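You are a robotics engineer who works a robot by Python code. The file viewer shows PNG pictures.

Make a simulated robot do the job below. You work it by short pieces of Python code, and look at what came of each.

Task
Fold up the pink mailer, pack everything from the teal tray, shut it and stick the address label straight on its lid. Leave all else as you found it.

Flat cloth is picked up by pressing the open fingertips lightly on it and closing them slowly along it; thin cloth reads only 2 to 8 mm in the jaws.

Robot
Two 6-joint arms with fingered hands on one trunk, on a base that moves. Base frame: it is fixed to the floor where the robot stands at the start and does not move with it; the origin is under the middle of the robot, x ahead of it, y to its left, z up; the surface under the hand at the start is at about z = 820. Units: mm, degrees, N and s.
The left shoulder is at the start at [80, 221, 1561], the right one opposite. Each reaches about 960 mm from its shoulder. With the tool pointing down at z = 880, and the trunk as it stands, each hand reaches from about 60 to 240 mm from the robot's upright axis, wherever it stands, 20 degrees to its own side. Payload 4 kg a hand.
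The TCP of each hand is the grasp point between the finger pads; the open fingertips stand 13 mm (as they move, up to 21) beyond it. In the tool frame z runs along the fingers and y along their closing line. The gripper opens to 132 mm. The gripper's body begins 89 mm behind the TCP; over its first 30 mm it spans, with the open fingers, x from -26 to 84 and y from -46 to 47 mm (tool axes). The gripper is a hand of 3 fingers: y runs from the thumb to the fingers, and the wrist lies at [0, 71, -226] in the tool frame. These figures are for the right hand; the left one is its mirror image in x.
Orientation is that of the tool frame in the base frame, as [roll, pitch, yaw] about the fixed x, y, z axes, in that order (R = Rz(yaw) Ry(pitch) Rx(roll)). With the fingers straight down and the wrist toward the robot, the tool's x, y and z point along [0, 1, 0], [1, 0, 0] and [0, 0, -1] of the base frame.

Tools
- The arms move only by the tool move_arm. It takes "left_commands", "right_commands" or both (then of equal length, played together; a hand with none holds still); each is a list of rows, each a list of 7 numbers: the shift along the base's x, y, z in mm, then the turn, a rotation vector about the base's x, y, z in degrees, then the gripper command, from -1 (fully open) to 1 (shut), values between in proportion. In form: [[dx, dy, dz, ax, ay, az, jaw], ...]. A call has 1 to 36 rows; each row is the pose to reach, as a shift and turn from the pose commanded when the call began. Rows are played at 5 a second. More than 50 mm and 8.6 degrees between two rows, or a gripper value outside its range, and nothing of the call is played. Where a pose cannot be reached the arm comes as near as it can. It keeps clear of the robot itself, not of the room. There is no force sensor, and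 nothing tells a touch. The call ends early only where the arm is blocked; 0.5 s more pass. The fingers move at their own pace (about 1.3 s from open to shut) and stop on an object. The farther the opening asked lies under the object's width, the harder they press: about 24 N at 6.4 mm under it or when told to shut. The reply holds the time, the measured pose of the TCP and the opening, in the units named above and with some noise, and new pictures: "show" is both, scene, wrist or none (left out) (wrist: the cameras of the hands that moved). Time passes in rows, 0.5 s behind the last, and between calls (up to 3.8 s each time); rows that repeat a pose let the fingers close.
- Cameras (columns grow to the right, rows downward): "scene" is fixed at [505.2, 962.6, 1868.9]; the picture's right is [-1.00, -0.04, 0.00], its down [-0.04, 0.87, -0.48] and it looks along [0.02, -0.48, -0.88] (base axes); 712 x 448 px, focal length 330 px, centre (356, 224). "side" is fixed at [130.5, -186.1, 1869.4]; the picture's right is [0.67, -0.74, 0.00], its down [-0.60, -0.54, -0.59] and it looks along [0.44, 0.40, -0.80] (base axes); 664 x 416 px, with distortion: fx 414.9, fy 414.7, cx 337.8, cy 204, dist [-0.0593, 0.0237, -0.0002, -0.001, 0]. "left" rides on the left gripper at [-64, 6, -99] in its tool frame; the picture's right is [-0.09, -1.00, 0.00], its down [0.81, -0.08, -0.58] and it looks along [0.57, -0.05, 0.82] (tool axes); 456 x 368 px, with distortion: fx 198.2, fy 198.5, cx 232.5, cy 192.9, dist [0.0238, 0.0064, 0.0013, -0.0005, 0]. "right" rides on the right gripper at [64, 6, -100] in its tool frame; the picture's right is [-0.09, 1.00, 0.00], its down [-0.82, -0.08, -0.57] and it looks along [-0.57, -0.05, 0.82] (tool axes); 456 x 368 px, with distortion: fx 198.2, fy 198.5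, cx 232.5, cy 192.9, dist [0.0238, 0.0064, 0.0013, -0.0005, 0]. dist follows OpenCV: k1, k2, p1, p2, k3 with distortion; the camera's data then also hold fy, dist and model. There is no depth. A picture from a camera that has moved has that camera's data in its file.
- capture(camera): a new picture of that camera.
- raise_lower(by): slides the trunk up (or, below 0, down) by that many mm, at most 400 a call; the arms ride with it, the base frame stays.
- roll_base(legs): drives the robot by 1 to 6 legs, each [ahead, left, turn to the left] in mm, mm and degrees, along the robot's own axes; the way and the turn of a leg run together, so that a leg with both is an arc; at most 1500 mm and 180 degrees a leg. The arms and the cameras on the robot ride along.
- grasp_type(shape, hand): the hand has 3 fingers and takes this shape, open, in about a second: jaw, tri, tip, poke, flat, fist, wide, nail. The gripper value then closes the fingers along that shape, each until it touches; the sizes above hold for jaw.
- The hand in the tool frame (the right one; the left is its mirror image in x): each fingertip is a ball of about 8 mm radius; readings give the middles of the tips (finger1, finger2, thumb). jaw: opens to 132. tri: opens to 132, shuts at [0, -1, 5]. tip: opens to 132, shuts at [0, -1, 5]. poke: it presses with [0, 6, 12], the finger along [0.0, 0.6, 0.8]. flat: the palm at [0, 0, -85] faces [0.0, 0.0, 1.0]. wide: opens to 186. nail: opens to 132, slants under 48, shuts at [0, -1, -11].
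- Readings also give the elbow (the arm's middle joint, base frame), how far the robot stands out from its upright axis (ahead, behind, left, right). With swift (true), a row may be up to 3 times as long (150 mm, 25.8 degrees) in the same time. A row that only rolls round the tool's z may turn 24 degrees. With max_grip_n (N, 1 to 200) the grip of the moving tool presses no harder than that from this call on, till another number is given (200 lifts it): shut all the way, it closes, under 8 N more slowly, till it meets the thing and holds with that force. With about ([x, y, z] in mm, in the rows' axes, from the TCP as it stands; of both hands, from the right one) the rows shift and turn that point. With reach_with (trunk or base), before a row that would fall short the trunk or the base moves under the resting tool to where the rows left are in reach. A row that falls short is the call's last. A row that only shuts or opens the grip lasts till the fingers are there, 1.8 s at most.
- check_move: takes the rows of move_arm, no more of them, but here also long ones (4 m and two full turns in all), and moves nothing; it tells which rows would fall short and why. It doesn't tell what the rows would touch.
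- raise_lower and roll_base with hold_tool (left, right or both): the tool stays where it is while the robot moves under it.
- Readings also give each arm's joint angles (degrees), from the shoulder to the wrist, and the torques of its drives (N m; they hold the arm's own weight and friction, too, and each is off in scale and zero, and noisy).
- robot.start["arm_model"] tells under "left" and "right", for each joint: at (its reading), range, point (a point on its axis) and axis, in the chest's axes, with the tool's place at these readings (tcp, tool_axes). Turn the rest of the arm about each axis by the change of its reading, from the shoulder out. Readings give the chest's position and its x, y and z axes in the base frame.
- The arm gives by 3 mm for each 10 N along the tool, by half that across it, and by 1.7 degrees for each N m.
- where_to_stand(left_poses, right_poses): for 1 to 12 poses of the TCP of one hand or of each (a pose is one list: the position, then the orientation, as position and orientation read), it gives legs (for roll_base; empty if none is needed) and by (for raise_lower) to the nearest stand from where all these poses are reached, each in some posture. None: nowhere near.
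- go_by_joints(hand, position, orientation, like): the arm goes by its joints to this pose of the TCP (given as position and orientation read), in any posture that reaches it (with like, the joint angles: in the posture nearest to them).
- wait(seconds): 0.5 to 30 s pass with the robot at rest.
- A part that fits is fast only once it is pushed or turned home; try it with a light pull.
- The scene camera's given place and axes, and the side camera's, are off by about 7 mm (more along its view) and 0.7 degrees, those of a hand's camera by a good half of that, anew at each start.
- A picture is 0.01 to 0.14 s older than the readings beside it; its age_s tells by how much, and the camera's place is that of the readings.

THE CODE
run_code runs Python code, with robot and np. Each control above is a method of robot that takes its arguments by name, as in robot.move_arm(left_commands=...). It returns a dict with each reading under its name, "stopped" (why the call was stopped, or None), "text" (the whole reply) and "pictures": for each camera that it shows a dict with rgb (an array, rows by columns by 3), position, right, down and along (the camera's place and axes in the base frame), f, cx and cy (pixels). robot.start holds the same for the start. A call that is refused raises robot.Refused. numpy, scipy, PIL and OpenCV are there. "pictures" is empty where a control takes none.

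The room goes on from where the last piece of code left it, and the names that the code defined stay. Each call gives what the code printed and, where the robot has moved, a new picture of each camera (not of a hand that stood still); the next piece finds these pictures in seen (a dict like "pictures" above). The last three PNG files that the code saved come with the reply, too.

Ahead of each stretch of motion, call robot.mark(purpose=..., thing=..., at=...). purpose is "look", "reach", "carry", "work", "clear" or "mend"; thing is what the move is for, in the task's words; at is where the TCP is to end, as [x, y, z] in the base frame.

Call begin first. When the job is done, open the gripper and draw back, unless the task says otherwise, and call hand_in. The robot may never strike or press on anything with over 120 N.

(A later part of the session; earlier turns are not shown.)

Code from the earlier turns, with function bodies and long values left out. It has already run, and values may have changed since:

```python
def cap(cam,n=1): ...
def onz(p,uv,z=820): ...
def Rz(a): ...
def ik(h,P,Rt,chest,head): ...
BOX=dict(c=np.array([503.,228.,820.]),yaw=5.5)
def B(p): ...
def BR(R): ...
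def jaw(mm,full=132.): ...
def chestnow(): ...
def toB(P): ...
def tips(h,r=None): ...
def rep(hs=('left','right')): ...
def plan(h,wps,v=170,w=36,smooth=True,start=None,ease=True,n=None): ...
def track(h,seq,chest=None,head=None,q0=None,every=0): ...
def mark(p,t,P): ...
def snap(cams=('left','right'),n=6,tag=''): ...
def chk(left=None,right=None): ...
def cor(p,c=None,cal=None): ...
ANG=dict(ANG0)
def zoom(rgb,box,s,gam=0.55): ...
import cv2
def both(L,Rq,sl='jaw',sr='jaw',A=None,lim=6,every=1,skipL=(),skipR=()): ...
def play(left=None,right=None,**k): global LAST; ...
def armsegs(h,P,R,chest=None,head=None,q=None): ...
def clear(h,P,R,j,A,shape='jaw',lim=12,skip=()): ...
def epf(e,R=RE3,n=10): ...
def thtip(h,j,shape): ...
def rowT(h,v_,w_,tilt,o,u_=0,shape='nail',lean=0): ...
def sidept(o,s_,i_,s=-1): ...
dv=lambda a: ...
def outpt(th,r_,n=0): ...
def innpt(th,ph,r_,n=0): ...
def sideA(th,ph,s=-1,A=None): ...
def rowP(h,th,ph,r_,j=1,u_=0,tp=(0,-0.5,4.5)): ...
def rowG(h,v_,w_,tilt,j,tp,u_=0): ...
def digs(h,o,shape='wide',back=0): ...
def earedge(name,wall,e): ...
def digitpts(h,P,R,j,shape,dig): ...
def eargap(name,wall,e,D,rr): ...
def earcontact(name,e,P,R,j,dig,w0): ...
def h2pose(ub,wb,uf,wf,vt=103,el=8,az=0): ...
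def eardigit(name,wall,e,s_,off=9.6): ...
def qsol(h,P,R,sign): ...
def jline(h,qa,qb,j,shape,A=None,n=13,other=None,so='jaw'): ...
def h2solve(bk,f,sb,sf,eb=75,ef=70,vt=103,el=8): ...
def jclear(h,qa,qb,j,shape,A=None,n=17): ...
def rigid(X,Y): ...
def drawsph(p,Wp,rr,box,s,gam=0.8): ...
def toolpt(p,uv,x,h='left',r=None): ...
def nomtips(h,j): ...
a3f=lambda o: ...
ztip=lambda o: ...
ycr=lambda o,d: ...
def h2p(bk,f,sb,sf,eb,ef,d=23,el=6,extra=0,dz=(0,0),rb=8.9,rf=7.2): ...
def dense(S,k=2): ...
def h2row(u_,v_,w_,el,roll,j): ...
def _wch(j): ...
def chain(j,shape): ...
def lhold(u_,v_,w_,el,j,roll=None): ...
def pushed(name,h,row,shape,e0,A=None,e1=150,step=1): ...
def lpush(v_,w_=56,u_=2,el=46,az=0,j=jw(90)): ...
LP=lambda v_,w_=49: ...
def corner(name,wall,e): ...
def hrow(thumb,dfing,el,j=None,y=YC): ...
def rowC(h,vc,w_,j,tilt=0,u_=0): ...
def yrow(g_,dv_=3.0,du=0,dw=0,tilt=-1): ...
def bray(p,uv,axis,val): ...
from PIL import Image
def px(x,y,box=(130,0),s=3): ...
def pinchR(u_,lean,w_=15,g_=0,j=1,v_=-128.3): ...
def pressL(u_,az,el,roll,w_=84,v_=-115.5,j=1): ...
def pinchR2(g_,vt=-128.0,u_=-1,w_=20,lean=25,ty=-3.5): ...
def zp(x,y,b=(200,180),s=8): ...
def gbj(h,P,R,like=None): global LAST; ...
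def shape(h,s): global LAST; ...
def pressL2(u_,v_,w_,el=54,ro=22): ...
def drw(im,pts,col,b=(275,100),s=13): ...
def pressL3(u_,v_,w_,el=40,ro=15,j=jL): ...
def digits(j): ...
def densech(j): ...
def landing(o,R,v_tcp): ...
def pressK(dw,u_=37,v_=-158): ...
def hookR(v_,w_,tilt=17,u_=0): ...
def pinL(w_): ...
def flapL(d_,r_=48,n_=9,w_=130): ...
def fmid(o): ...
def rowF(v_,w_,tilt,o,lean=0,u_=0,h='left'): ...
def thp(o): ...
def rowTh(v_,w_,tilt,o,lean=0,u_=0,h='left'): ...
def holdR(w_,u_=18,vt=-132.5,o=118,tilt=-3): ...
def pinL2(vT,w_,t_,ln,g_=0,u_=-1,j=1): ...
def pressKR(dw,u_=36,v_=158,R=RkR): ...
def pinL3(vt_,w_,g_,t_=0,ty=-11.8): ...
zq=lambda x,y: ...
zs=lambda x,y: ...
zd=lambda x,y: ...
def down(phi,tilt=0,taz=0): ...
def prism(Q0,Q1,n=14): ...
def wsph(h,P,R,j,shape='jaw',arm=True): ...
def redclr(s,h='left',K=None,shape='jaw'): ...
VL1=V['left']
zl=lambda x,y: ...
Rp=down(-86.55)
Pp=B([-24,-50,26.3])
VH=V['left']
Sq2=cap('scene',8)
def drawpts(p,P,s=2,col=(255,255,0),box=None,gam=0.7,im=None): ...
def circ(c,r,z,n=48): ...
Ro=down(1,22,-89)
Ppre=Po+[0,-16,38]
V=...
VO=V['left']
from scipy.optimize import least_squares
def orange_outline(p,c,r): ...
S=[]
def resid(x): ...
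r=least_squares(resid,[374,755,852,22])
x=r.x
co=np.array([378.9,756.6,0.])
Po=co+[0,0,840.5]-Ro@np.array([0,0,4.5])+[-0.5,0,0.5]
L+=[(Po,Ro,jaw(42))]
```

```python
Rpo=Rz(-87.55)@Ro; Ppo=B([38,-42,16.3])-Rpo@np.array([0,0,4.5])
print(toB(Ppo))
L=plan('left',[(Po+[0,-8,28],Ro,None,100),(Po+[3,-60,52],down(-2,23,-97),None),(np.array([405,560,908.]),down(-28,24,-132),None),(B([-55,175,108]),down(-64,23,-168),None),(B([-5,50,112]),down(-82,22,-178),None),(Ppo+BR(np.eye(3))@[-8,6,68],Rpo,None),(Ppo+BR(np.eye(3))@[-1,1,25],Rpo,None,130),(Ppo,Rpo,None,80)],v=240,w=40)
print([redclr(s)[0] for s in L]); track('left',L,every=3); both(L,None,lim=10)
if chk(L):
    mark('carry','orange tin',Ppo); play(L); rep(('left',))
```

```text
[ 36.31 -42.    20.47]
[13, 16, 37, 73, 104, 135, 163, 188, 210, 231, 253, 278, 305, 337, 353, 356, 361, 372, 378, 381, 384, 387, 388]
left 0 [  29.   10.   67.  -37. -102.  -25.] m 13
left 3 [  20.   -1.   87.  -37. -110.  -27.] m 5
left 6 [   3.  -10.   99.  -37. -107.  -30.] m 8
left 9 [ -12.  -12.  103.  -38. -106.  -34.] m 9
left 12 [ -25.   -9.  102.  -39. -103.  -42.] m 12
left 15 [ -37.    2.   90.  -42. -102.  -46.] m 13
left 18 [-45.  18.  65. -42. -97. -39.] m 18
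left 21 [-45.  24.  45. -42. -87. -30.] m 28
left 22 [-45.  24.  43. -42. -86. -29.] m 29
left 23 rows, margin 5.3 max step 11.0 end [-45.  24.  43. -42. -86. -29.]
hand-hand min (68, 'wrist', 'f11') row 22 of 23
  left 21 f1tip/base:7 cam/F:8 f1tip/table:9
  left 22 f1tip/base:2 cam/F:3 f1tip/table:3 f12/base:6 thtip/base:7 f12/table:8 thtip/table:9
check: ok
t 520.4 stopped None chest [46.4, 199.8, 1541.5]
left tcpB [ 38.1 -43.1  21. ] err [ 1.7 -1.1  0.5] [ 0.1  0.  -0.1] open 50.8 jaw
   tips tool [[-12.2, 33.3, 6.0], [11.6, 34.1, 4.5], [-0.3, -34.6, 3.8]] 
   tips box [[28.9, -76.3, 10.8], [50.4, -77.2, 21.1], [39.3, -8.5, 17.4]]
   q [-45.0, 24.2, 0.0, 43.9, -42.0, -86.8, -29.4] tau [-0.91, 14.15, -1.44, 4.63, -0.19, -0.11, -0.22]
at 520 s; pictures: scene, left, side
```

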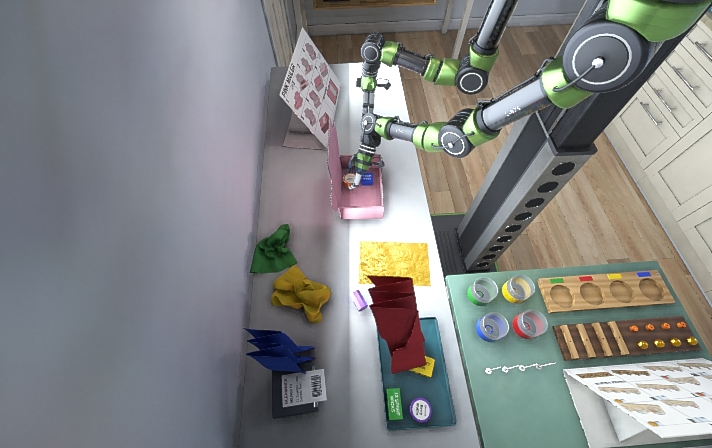

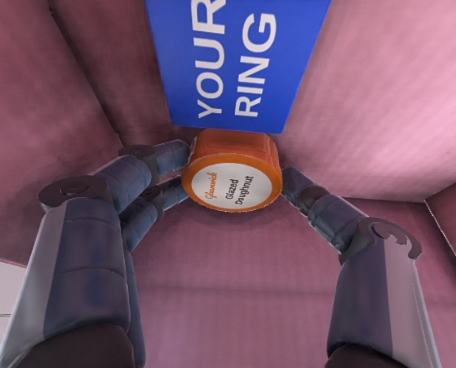

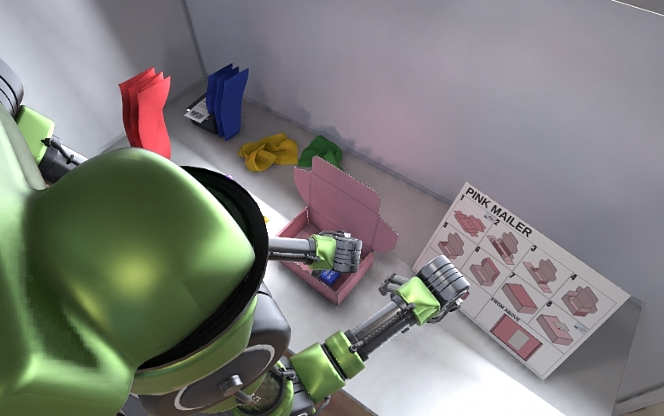

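```python
cg=np.array([404,948,0.]); cp=np.array([334,960,0.])
def Dsw(P,R,h='left'):
    S_,E,W=armsegs(h,P,R); return round(np.linalg.norm(W-S_))
for tilt in (5,10,15,20,25):
    R=down(186,tilt,-84); P=cg+[0,0,842]-R@np.array([0,0,4.5]); s=ik('left',P,R,*chestnow())
    print('green',tilt,Dsw(P,R),redclr((P,R,jaw(50))) if s else None,[(round(m),np.round(q[[0,1,3,4,5,6]])) for m,q in s])
for phi in (-90,-115,-140,-165,180):
  for tilt in (0,8,15):
    R=down(phi,tilt,phi-90); P=cp+[0,0,842]-R@np.array([0,0,4.5]); s=ik('left',P,R,*chestnow())
    print('purple',phi,tilt,Dsw(P,R),redclr((P,R,jaw(70))) if s else None,[(round(m),np.round(q[[0,1,3,4,5,6]])) for m,q in s])
```

```text
green 5 723 None []
green 10 712 (29, 'fore') [(17, array([ 58.,  34.,  30.,  45., -42.,  91.])), (17, array([  58.,   34.,   30., -135.,   42.,  -89.]))]
green 15 703 (15, 'fore') [(25, array([ 56.,  29.,  38.,  42., -39.,  92.])), (25, array([  56.,   29.,   38., -138.,   39.,  -88.]))]
green 20 696 (2, 'fore') [(30, array([ 55.,  25.,  43.,  40., -36.,  91.])), (24, array([  55.,   25.,   43., -140.,   36.,  -89.]))]
green 25 690 (-14, 'wrist') [(33, array([ 54.,  23.,  46.,  39., -31.,  90.])), (23, array([  54.,   23.,   46., -141.,   31.,  -90.]))]
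purple -90 0 701 (25, 'fore') [(26, array([  57.,   29.,   39.,  -30.,  -35., -133.])), (14, array([ 57.,  29.,  39., 150.,  35.,  47.]))]
purple -90 8 692 (47, 'fore') [(31, array([  61.,   25.,   45.,  -18.,  -32., -141.])), (2, array([ 61.,  25.,  45., 162.,  32.,  39.]))]
purple -90 15 689 (54, 'f22') [(22, array([  64.,   24.,   47.,   -5.,  -28., -150.])), (-11, array([ 64.,  24.,  47., 175.,  28.,  30.]))]
purple -115 0 696 (49, 'fore') [(-5, array([ 61.,  27.,  43.,   2., -29., 177.])), (-14, array([  61.,   27.,   43., -178.,   29.,   -3.]))]
purple -115 8 699 (59, 'f2tip') [(7, array([ 64.,  28.,  41.,  19., -30., 165.])), (3, array([  64.,   28.,   41., -161.,   30.,  -15.]))]
purple -115 15 705 (60, 'f2tip') [(18, array([ 67.,  30.,  37.,  34., -31., 154.])), (18, array([  67.,   30.,   37., -146.,   31.,  -26.]))]
purple -140 0 702 (71, 'f2tip') [(26, array([ 64.,  29.,  39.,  33., -36., 129.])), (17, array([  64.,   29.,   39., -147.,   36.,  -51.]))]
purple -140 8 716 (71, 'f2tip') [(13, array([ 67.,  36.,  26.,  45., -38., 120.])), (13, array([  67.,   36.,   26., -135.,   38.,  -60.]))]
purple -140 15 731 None []
purple -165 0 718 (88, 'f2tip') [(10, array([ 66.,  38.,  23.,  47., -47.,  94.])), (10, array([  66.,   38.,   23., -133.,   47.,  -86.]))]
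purple -165 8 740 None []
purple -165 15 762 None []
purple 180 0 731 None []
purple 180 8 756 None []
purple 180 15 780 None []
at 520 s; pictures: none, as the robot has not moved
```

```python
Rq_=down(-82,8,-172); Pq=cp+[0,0,841]-Rq_@np.array([0,0,4.5]); Pqh=Pq+[-10,-4,42]
L=[(Ppo,Rpo,jaw(64))]
L+=plan('left',[(Ppo+BR(np.eye(3))@[-3,1,30],Rpo,None,110),(Ppo+BR(np.eye(3))@[-18,10,72],down(-86,21,-178),None),(B([-60,80,118]),down(-84,18,180),jaw(68)),(np.array([330,560,935.]),down(-78,10,180),jaw(72)),(np.array([258,730,930.]),down(-72,8,-170),None),(np.array([255,850,915.]),down(-72,8,-165),None),(np.array([290,932,895.]),down(-78,8,-170),None),(Pqh,Rq_,None,130)],v=260,w=40,start=L[-1])
print([redclr(s) for s in L[10:]]); track('left',L,every=3); both(L,None,lim=8); print(Dsw(Pq,Rq_),redclr((Pq,Rq_,jaw(72))))
chk(L+[(Pq,Rq_,jaw(72))])
```

```text
[(267, 'th1'), (230, 'th1'), (195, 'th1'), (162, 'th1'), (132, 'th1'), (111, 'th1'), (97, 'th2'), (85, 'thtip'), (83, 'thtip'), (66, 'f2tip'), (47, 'f2tip'), (41, 'f2tip'), (31, 'f2tip'), (40, 'f22'), (53, 'f22'), (55, 'wrist'), (52, 'fore')]
left 0 [-44.  24.  43. -42. -86. -30.] m 29
left 3 [-44.  17.  66. -42. -98. -40.] m 17
left 6 [ -40.   -0.   94.  -41. -105.  -50.] m 10
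left 9 [ -28.  -15.  109.  -40. -101.  -60.] m 14
left 12 [ -5. -24. 116. -39. -89. -76.] m 26
left 15 [ 25. -26. 117. -35. -74. -99.] m 30
left 18 [  50.  -18.  111.  -28.  -65. -120.] m 36
left 21 [  61.   -2.   93.  -24.  -58. -129.] m 43
left 24 [  62.   16.   67.  -21.  -47. -134.] m 38
left 26 [  60.   20.   60.  -21.  -44. -134.] m 38
left 27 rows, margin 9.7 max step 13.2 end [  60.   20.   60.  -21.  -44. -134.]
hand-hand min (68, 'wrist', 'f11') row 0 of 27
  left 0 f1tip/base:2 cam/F:3 f1tip/table:3 f12/base:7 thtip/base:7 f11/iR:8 f21/iR:8
  left 1 f1tip/base:7 cam/F:7
694 (37, 'fore')
check: left hand would fall short: row 16, 17, 18, 19, 20, 21, 22, 23, 24, 25, 26, 27, 28 (row 16: the arm would meet the robot's body; short by 36.0 mm and 1.0 degrees; another posture of the arm reaches the last pose; with reach_with the robot looks for a place from which the rows are in reach)
left fingertips at the last pose, as now bent (base frame): [[327.0, 926.0, 839.0], [351.0, 928.0, 842.0], [329.0, 994.0, 841.0]]
at 520 s; pictures: scene, side
```

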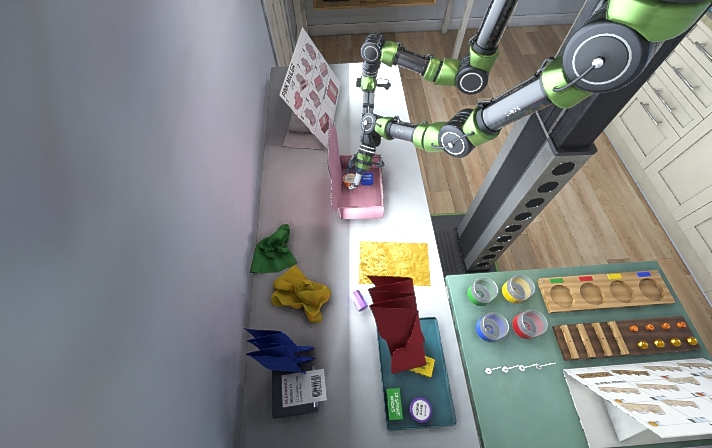

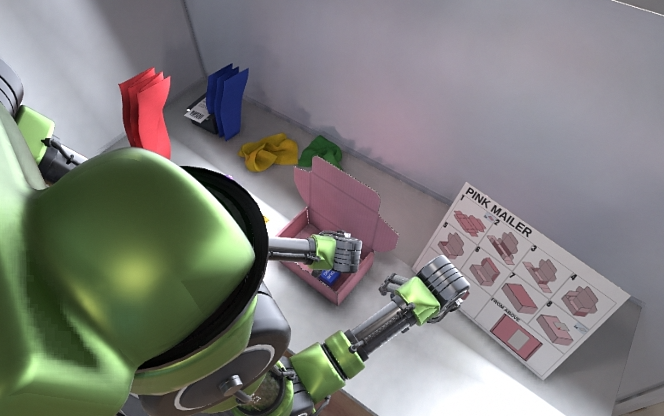

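```python
L=[(Ppo,Rpo,jaw(64))]
L+=plan('left',[(Ppo+BR(np.eye(3))@[-3,1,30],Rpo,None,110),(Ppo+BR(np.eye(3))@[-18,10,72],down(-86,21,-178),None),(B([-50,85,112]),down(-84,16,180),jaw(68)),(np.array([365,580,905.]),down(-68,4,180),jaw(72)),(np.array([275,735,895.]),down(-62,0,-170),None),(np.array([256,840,893.]),down(-68,3,-165),None),(np.array([283,930,888.]),down(-77,7,-170),None),(Pqh,Rq_,None,130)],v=260,w=40,start=L[-1])
print([redclr(s) for s in L[10:]]); track('left',L,every=3); both(L,None,lim=8); print(Dsw(Pq,Rq_),redclr((Pq,Rq_,jaw(72))))
if chk(L+[(Pq,Rq_,jaw(72))]) and min(redclr(s)[0] for s in L)>20:
    mark('reach','purple tin',Pq); play(L); rep(('left',))
    V=snap(('left',),6); VP=V['left']
    im=drawpts(VP,np.r_[circ(cp,29,850),circ(cp,28,825)],3,(0,255,0)); Image.fromarray(im).save('a.png')
```

```text
[(258, 'th1'), (220, 'th1'), (182, 'th1'), (146, 'th1'), (112, 'th1'), (85, 'th1'), (70, 'body'), (62, 'neck'), (57, 'wrist'), (48, 'f2tip'), (35, 'f2tip'), (32, 'f2tip'), (27, 'f2tip'), (44, 'f22'), (55, 'f22'), (56, 'wrist'), (52, 'fore')]
left 0 [-44.  24.  43. -42. -86. -30.] m 29
left 3 [-44.  17.  66. -42. -98. -40.] m 17
left 6 [ -38.    1.   92.  -41. -105.  -52.] m 10
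left 9 [ -24.  -10.  104.  -39. -102.  -62.] m 13
left 12 [ -2. -14. 105. -39. -95. -75.] m 20
left 15 [ 21. -14. 103. -39. -85. -91.] m 30
left 18 [  43.   -9.   98.  -38.  -76. -105.] m 39
left 21 [  58.    2.   86.  -30.  -60. -123.] m 49
left 24 [  62.   17.   65.  -22.  -47. -134.] m 38
left 26 [  60.   20.   60.  -21.  -44. -134.] m 38
left 27 rows, margin 10.3 max step 13.2 end [  60.   20.   60.  -21.  -44. -134.]
hand-hand min (68, 'wrist', 'f11') row 0 of 27
  left 0 f1tip/base:2 cam/F:3 f1tip/table:3 f12/base:7 thtip/base:7 f11/iR:8 f21/iR:8
  left 1 f1tip/base:6 cam/F:7 f1tip/table:8
694 (37, 'fore')
check: ok
t 527.2 stopped None chest [47.7, 202.4, 1543.1]
left tcpB [-157.4  734.6   63.9] err [ 0.4  1.1 -1.6] [0.1 0.  0.2] open 71.5 jaw
   tips tool [[-12.3, 42.5, 4.9], [11.9, 43.4, 5.4], [0.3, -45.4, 4.0]] 
   tips box [[-165.3, 691.3, 57.3], [-141.3, 692.4, 60.1], [-160.3, 779.9, 60.1]]
   q [60.7, 19.6, 0.0, 61.3, -20.9, -44.3, -135.0] tau [-1.25, 15.07, -1.4, 7.39, -0.19, 0.56, -0.08]
at 527 s; pictures: scene, left, side, a.png
```

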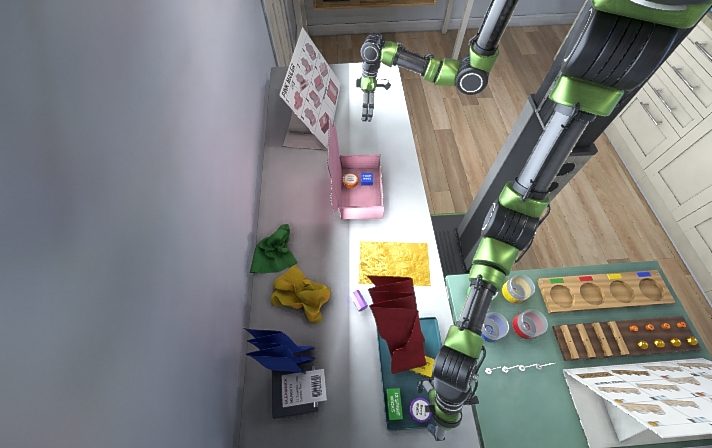

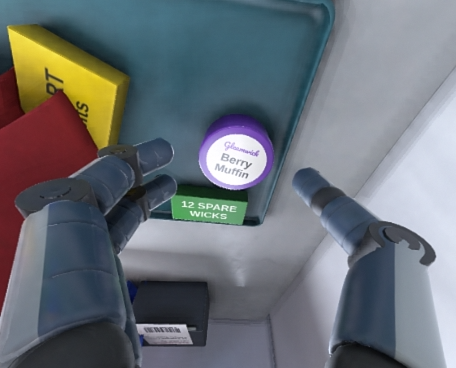

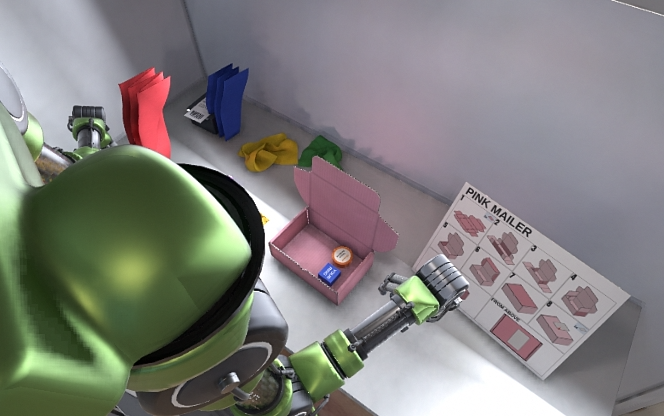

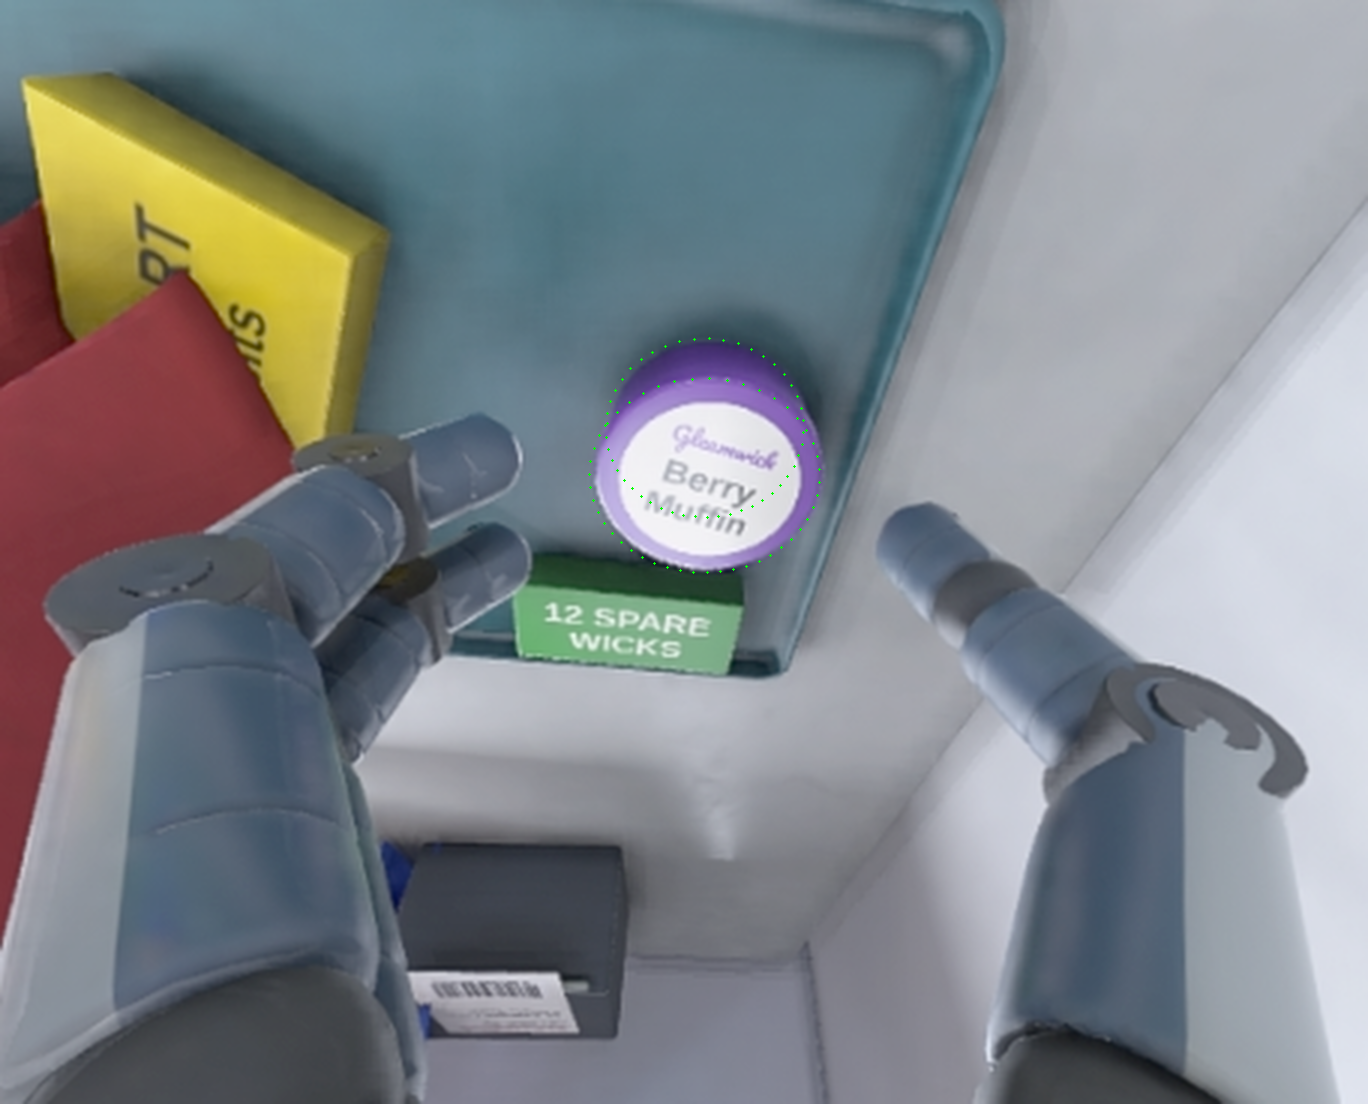

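```python
q=cor(VP); z3=lambda x,y: zp(x,y,(0,0),3)
f=VP['rgb'].astype(float); m=(f.min(2)>0.8*f.max(2))&(f.max(2)>200); yy,xx=np.mgrid[:368,:456]; m&=((xx-236)**2/34**2+(yy-159)**2/29**2<1)
hull=cv2.convexHull(np.c_[xx[m],yy[m]].astype(np.int32))[:,0,:]
for z in (846,848.4,851):
    X=onz(q,hull,z); print(z,least_squares(lambda x:np.hypot(X[:,0]-x[0],X[:,1]-x[1])-x[2],[334,960,22]).x)
print('rim',onz(q,[z3(990,30),z3(905,370),z3(865,470),z3(785,670),z3(450,650)],835))
print('yellow bottom',onz(q,[z3(110,73),z3(390,232),z3(357,430)],825))
for z in (838,841,844): print('yellow top',z,onz(q,[z3(24,80),z3(351,257),z3(326,435),z3(62,310),z3(182,270),z3(295,447),z3(75,340)],z))
for z in (845,848): print('green top',z,onz(q,[z3(514,587),z3(744,607),z3(729,673),z3(519,657)],z))
print('green bot',onz(q,[z3(535,553),z3(742,572)],825))
print('red 2nd',onz(q,[z3(38,201)],825))
Image.fromarray(zoom(VP['rgb'],(0,0,150,170),7,0.7)).save('a.png')
Image.fromarray(zoom(VP['rgb'],(115,270,225,368),10,0.7)).save('b.png')
```

```text
846 [336.   961.55  23.58]
848.4 [334.41 961.15  23.15]
851 [332.69 960.71  22.68]
rim [[ 241.48  987.72  835.  ]
 [ 299.03 1001.72  835.  ]
 [ 327.58 1004.23  835.  ]
 [ 416.75 1011.84  835.  ]
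 [ 435.29  888.97  835.  ]]
yellow bottom [[286.74 832.29 825.  ]
 [300.99 879.41 825.  ]
 [355.14 864.5  825.  ]]
yellow top 838 [[288.62 827.25 838.  ]
 [303.48 876.13 838.  ]
 [349.56 863.05 838.  ]
 [330.82 814.05 838.  ]
 [315.13 841.58 838.  ]
 [355.31 854.6  838.  ]
 [337.59 813.58 838.  ]]
yellow top 841 [[287.77 829.69 841.  ]
 [302.32 877.51 841.  ]
 [347.4  864.71 841.  ]
 [329.06 816.78 841.  ]
 [313.71 843.71 841.  ]
 [353.02 856.45 841.  ]
 [335.69 816.32 841.  ]]
yellow top 844 [[286.93 832.13 844.  ]
 [301.15 878.89 844.  ]
 [345.23 866.37 844.  ]
 [327.31 819.5  844.  ]
 [312.3  845.84 844.  ]
 [350.73 858.3  844.  ]
 [333.78 819.05 844.  ]]
green top 845 [[386.54 912.87 845.  ]
 [377.99 983.8  845.  ]
 [411.39 988.1  845.  ]
 [420.37 915.45 845.  ]]
green top 848 [[383.41 913.48 848.  ]
 [375.06 982.79 848.  ]
 [407.7  986.99 848.  ]
 [416.47 916.   848.  ]]
green bot [[389.51 915.2  825.  ]
 [381.12 984.97 825.  ]]
red 2nd [[314.12 808.6  825.  ]]
at 527 s; pictures: a.png, b.png
```

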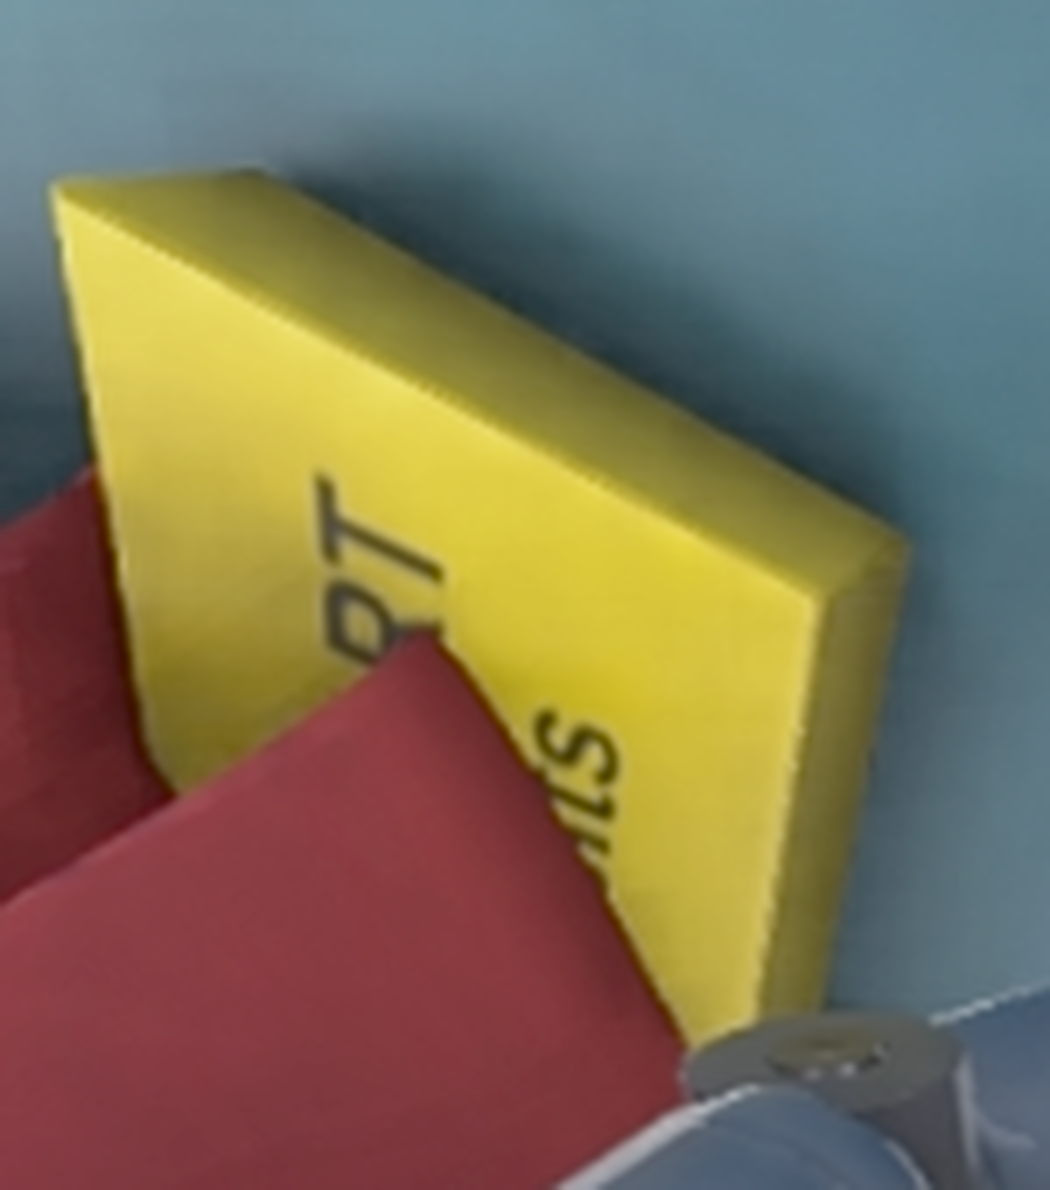

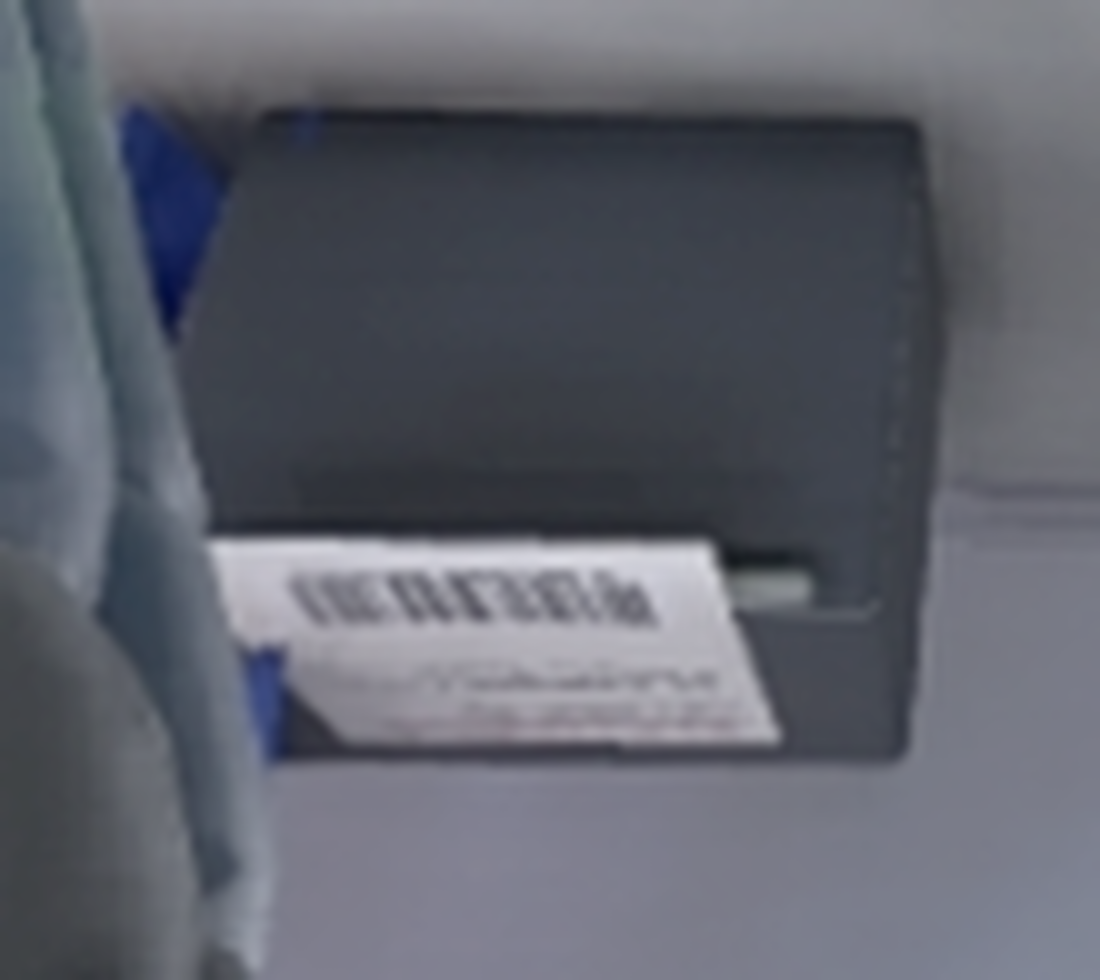

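```python
cp=np.array([334.4,961.1,0.]); Pq=cp+[-0.4,-2.0,845.0]-Rq_@np.array([0,0,4.5])
L=plan('left',[(Pq+[-2,0,18],Rq_,jaw(65)),(Pq,Rq_,jaw(65))],v=70); L+=[(Pq,Rq_,jaw(42))]
if chk(L):
    mark('reach','purple tin',Pq); play(L,max_grip_n=10); rep(('left',)); print(tips('left'))
```

```text
check: ok
t 529.7 stopped None chest [47.8, 202.6, 1543.1]
left tcpB [-147.6  737.9   26.1] err [ 0.   1.9 -1.4] [ 0.1  0.1 -0.2] open 51.3 jaw
   tips tool [[-12.3, 32.8, 5.5], [11.0, 34.7, 4.2], [-0.9, -34.4, 4.4]] 
   tips box [[-156.5, 704.3, 18.9], [-133.5, 704.2, 23.4], [-150.5, 772.2, 21.7]]
   q [59.9, 24.0, 0.0, 47.8, -25.5, -36.1, -128.9] tau [-1.8, 15.07, -1.45, 6.61, -0.19, 0.35, -0.07]
[[326.44 926.86 840.9 ]
 [349.38 928.09 845.39]
 [328.34 994.95 843.68]]
at 530 s; pictures: scene, left, side
```

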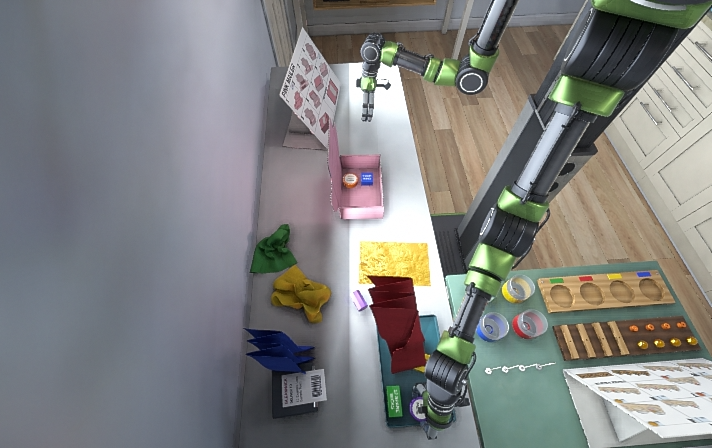

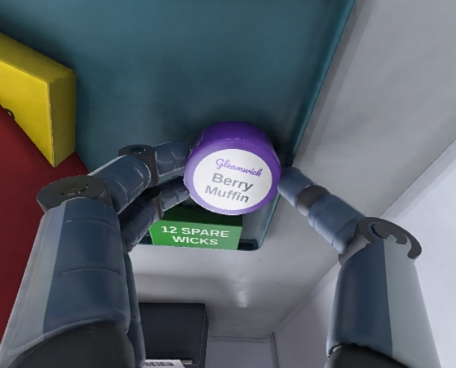

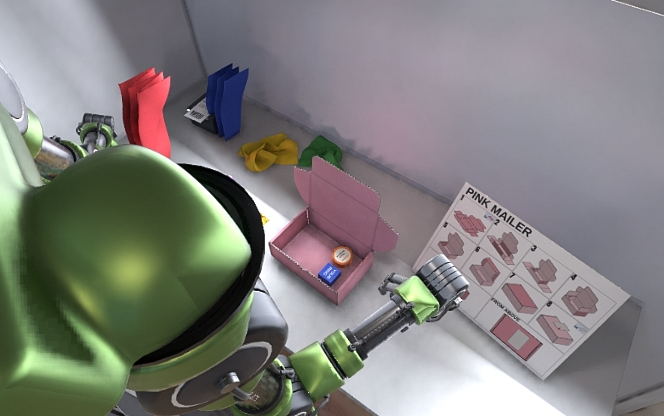

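```python
S3=cap('scene',8); S3['cam']='scene'
a_=zoom(Sq2['rgb'],(360,265,470,440),6,0.8); b_=zoom(S3['rgb'],(360,265,470,440),6,0.8)
Image.fromarray(np.hstack([a_,b_])).save('a.png')
V=snap(('left',),6); VP2=V['left']; Image.fromarray(zoom(VP2['rgb'],(0,0,456,368),3,0.7)).save('b.png')
```

```text
at 530 s; pictures: a.png, b.png
```

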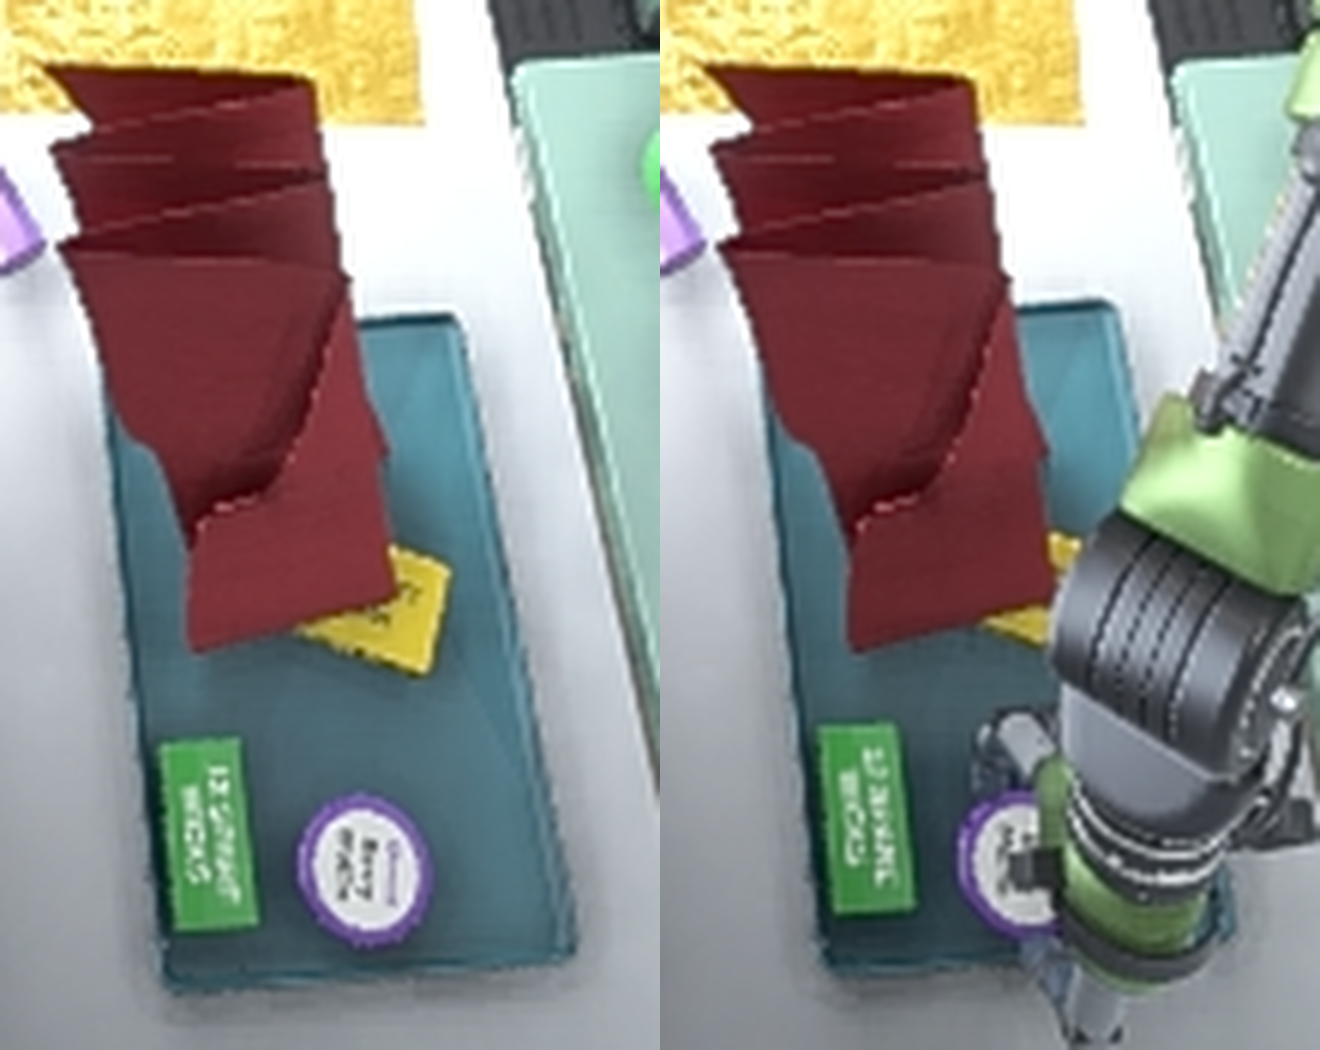

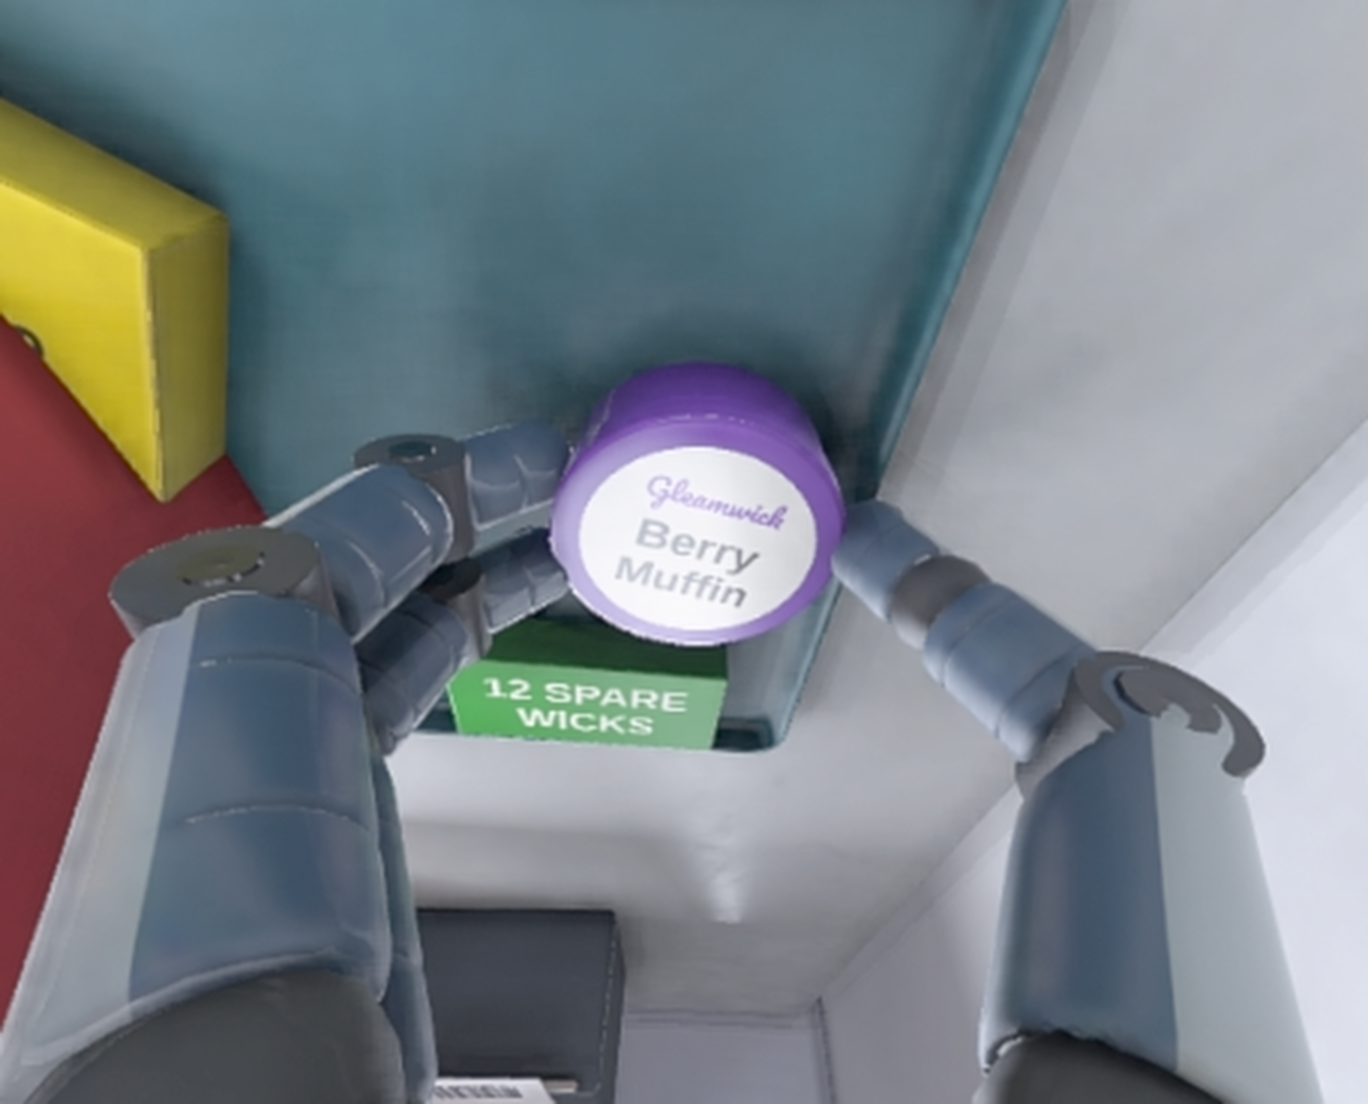

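```python
Rpq=down(-86.55,8,-176.55); Ppq=B([39,41,20.6])-Rpq@np.array([0,0,4.5])
dB=lambda d: Rz(BOX['yaw'])@np.array(d,float)
L=plan('left',[(Pq+[-4,-2,32],Rq_,None,110),(np.array([283,930,893.]),down(-77,7,-170),None),(np.array([254,840,897.]),down(-68,3,-165),None),(np.array([273,735,899.]),down(-62,0,-170),None),(np.array([375,570,912.]),down(-70,6,180),None),(B([-20,135,116]),down(-84,13,180),None),(Ppq+dB([-8,8,70]),down(-86.5,11,180),None),(Ppq+dB([-1,0,25]),Rpq,None,130),(Ppq,Rpq,None,80)],v=260,w=40)
print([redclr(s)[0] for s in L]); track('left',L,every=4); both(L,None,lim=12); print(clear('left',Ppq,Rpq,jaw(64),ANG,lim=12))
print([list(np.round(toB(s[0]))) for s in L[-12:]])
if chk(L):
    mark('carry','purple tin',Ppq); play(L); rep(('left',))
```

```text
[40, 44, 51, 53, 40, 37, 41, 42, 53, 64, 69, 80, 99, 126, 156, 188, 222, 254, 286, 317, 341, 345, 348, 348, 348, 348, 348, 348]
left 0 [  59.   23.   50.  -25.  -38. -129.] m 37
left 4 [  62.    7.   79.  -26.  -55. -129.] m 43
left 8 [  45.   -9.   98.  -38.  -75. -107.] m 40
left 12 [ 18. -15. 105. -39. -86. -89.] m 29
left 16 [-10. -11. 104. -39. -97. -73.] m 18
left 20 [ -29.    3.   91.  -40. -102.  -63.] m 13
left 24 [-33.  18.  61. -38. -95. -54.] m 20
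left 27 [-33.  21.  51. -37. -90. -50.] m 25
left 28 rows, margin 13.2 max step 9.9 end [-33.  21.  51. -37. -90. -50.]
hand-hand min (153, 'wrist', 'f21') row 27 of 28
  left 27 f1tip/base:9 f1tip/table:10 thtip/base:12
th1/iL:8 f1tip/base:9 th1/sL:9 f1tip/table:10 thtip/base:12
[[-80.0, 248.0, 104.0], [-62.0, 214.0, 109.0], [-44.0, 180.0, 114.0], [-26.0, 147.0, 116.0], [-6.0, 110.0, 114.0], [17.0, 71.0, 106.0], [30.0, 49.0, 95.0], [35.0, 44.0, 78.0], [37.0, 41.0, 57.0], [38.0, 41.0, 42.0], [38.0, 41.0, 30.0], [38.0, 41.0, 25.0]]
check: ok
t 536.3 stopped None chest [49.6, 200.2, 1542.1]
left tcpB [37.7 41.3 25.7] err [-0.6  0.3  0.6] [0.1 0.1 0.2] open 50.7 jaw
   tips tool [[-12.3, 32.8, 5.5], [11.0, 34.7, 4.2], [0.1, -32.9, 4.2]] 
   tips box [[26.4, 8.5, 18.5], [49.3, 6.6, 23.0], [38.3, 74.2, 21.6]]
   q [-33.4, 20.4, 0.0, 53.4, -37.3, -91.3, -50.7] tau [-1.07, 14.49, -1.24, 6.71, -0.6, -0.12, -0.17]
at 536 s; pictures: scene, left, side
```

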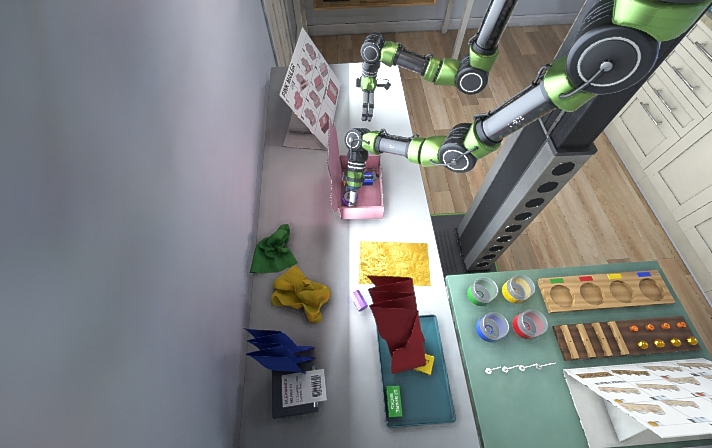

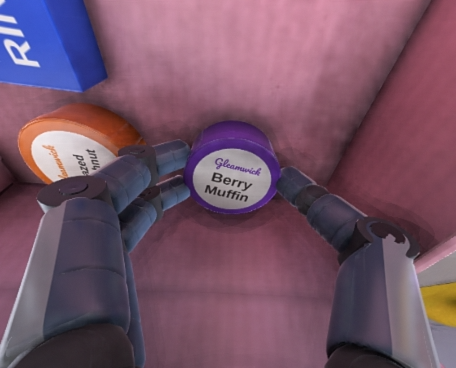

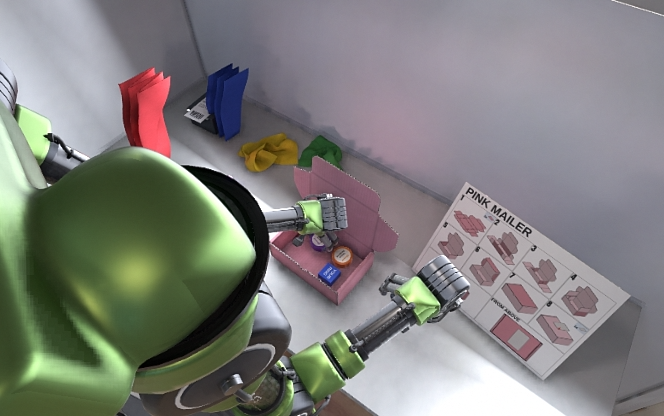

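```python
S3=cap('scene',10); S3['cam']='scene'
Image.fromarray(zoom(S3['rgb'],(375,340,460,435),12,0.8)).save('a.png')
Image.fromarray(zoom(VP2['rgb'],(130,195,280,265),9,0.7)).save('b.png')
Image.fromarray(zoom(VP['rgb'],(135,170,285,240),9,0.7)).save('c.png')
```

```text
at 536 s; pictures: a.png, b.png, c.png
```

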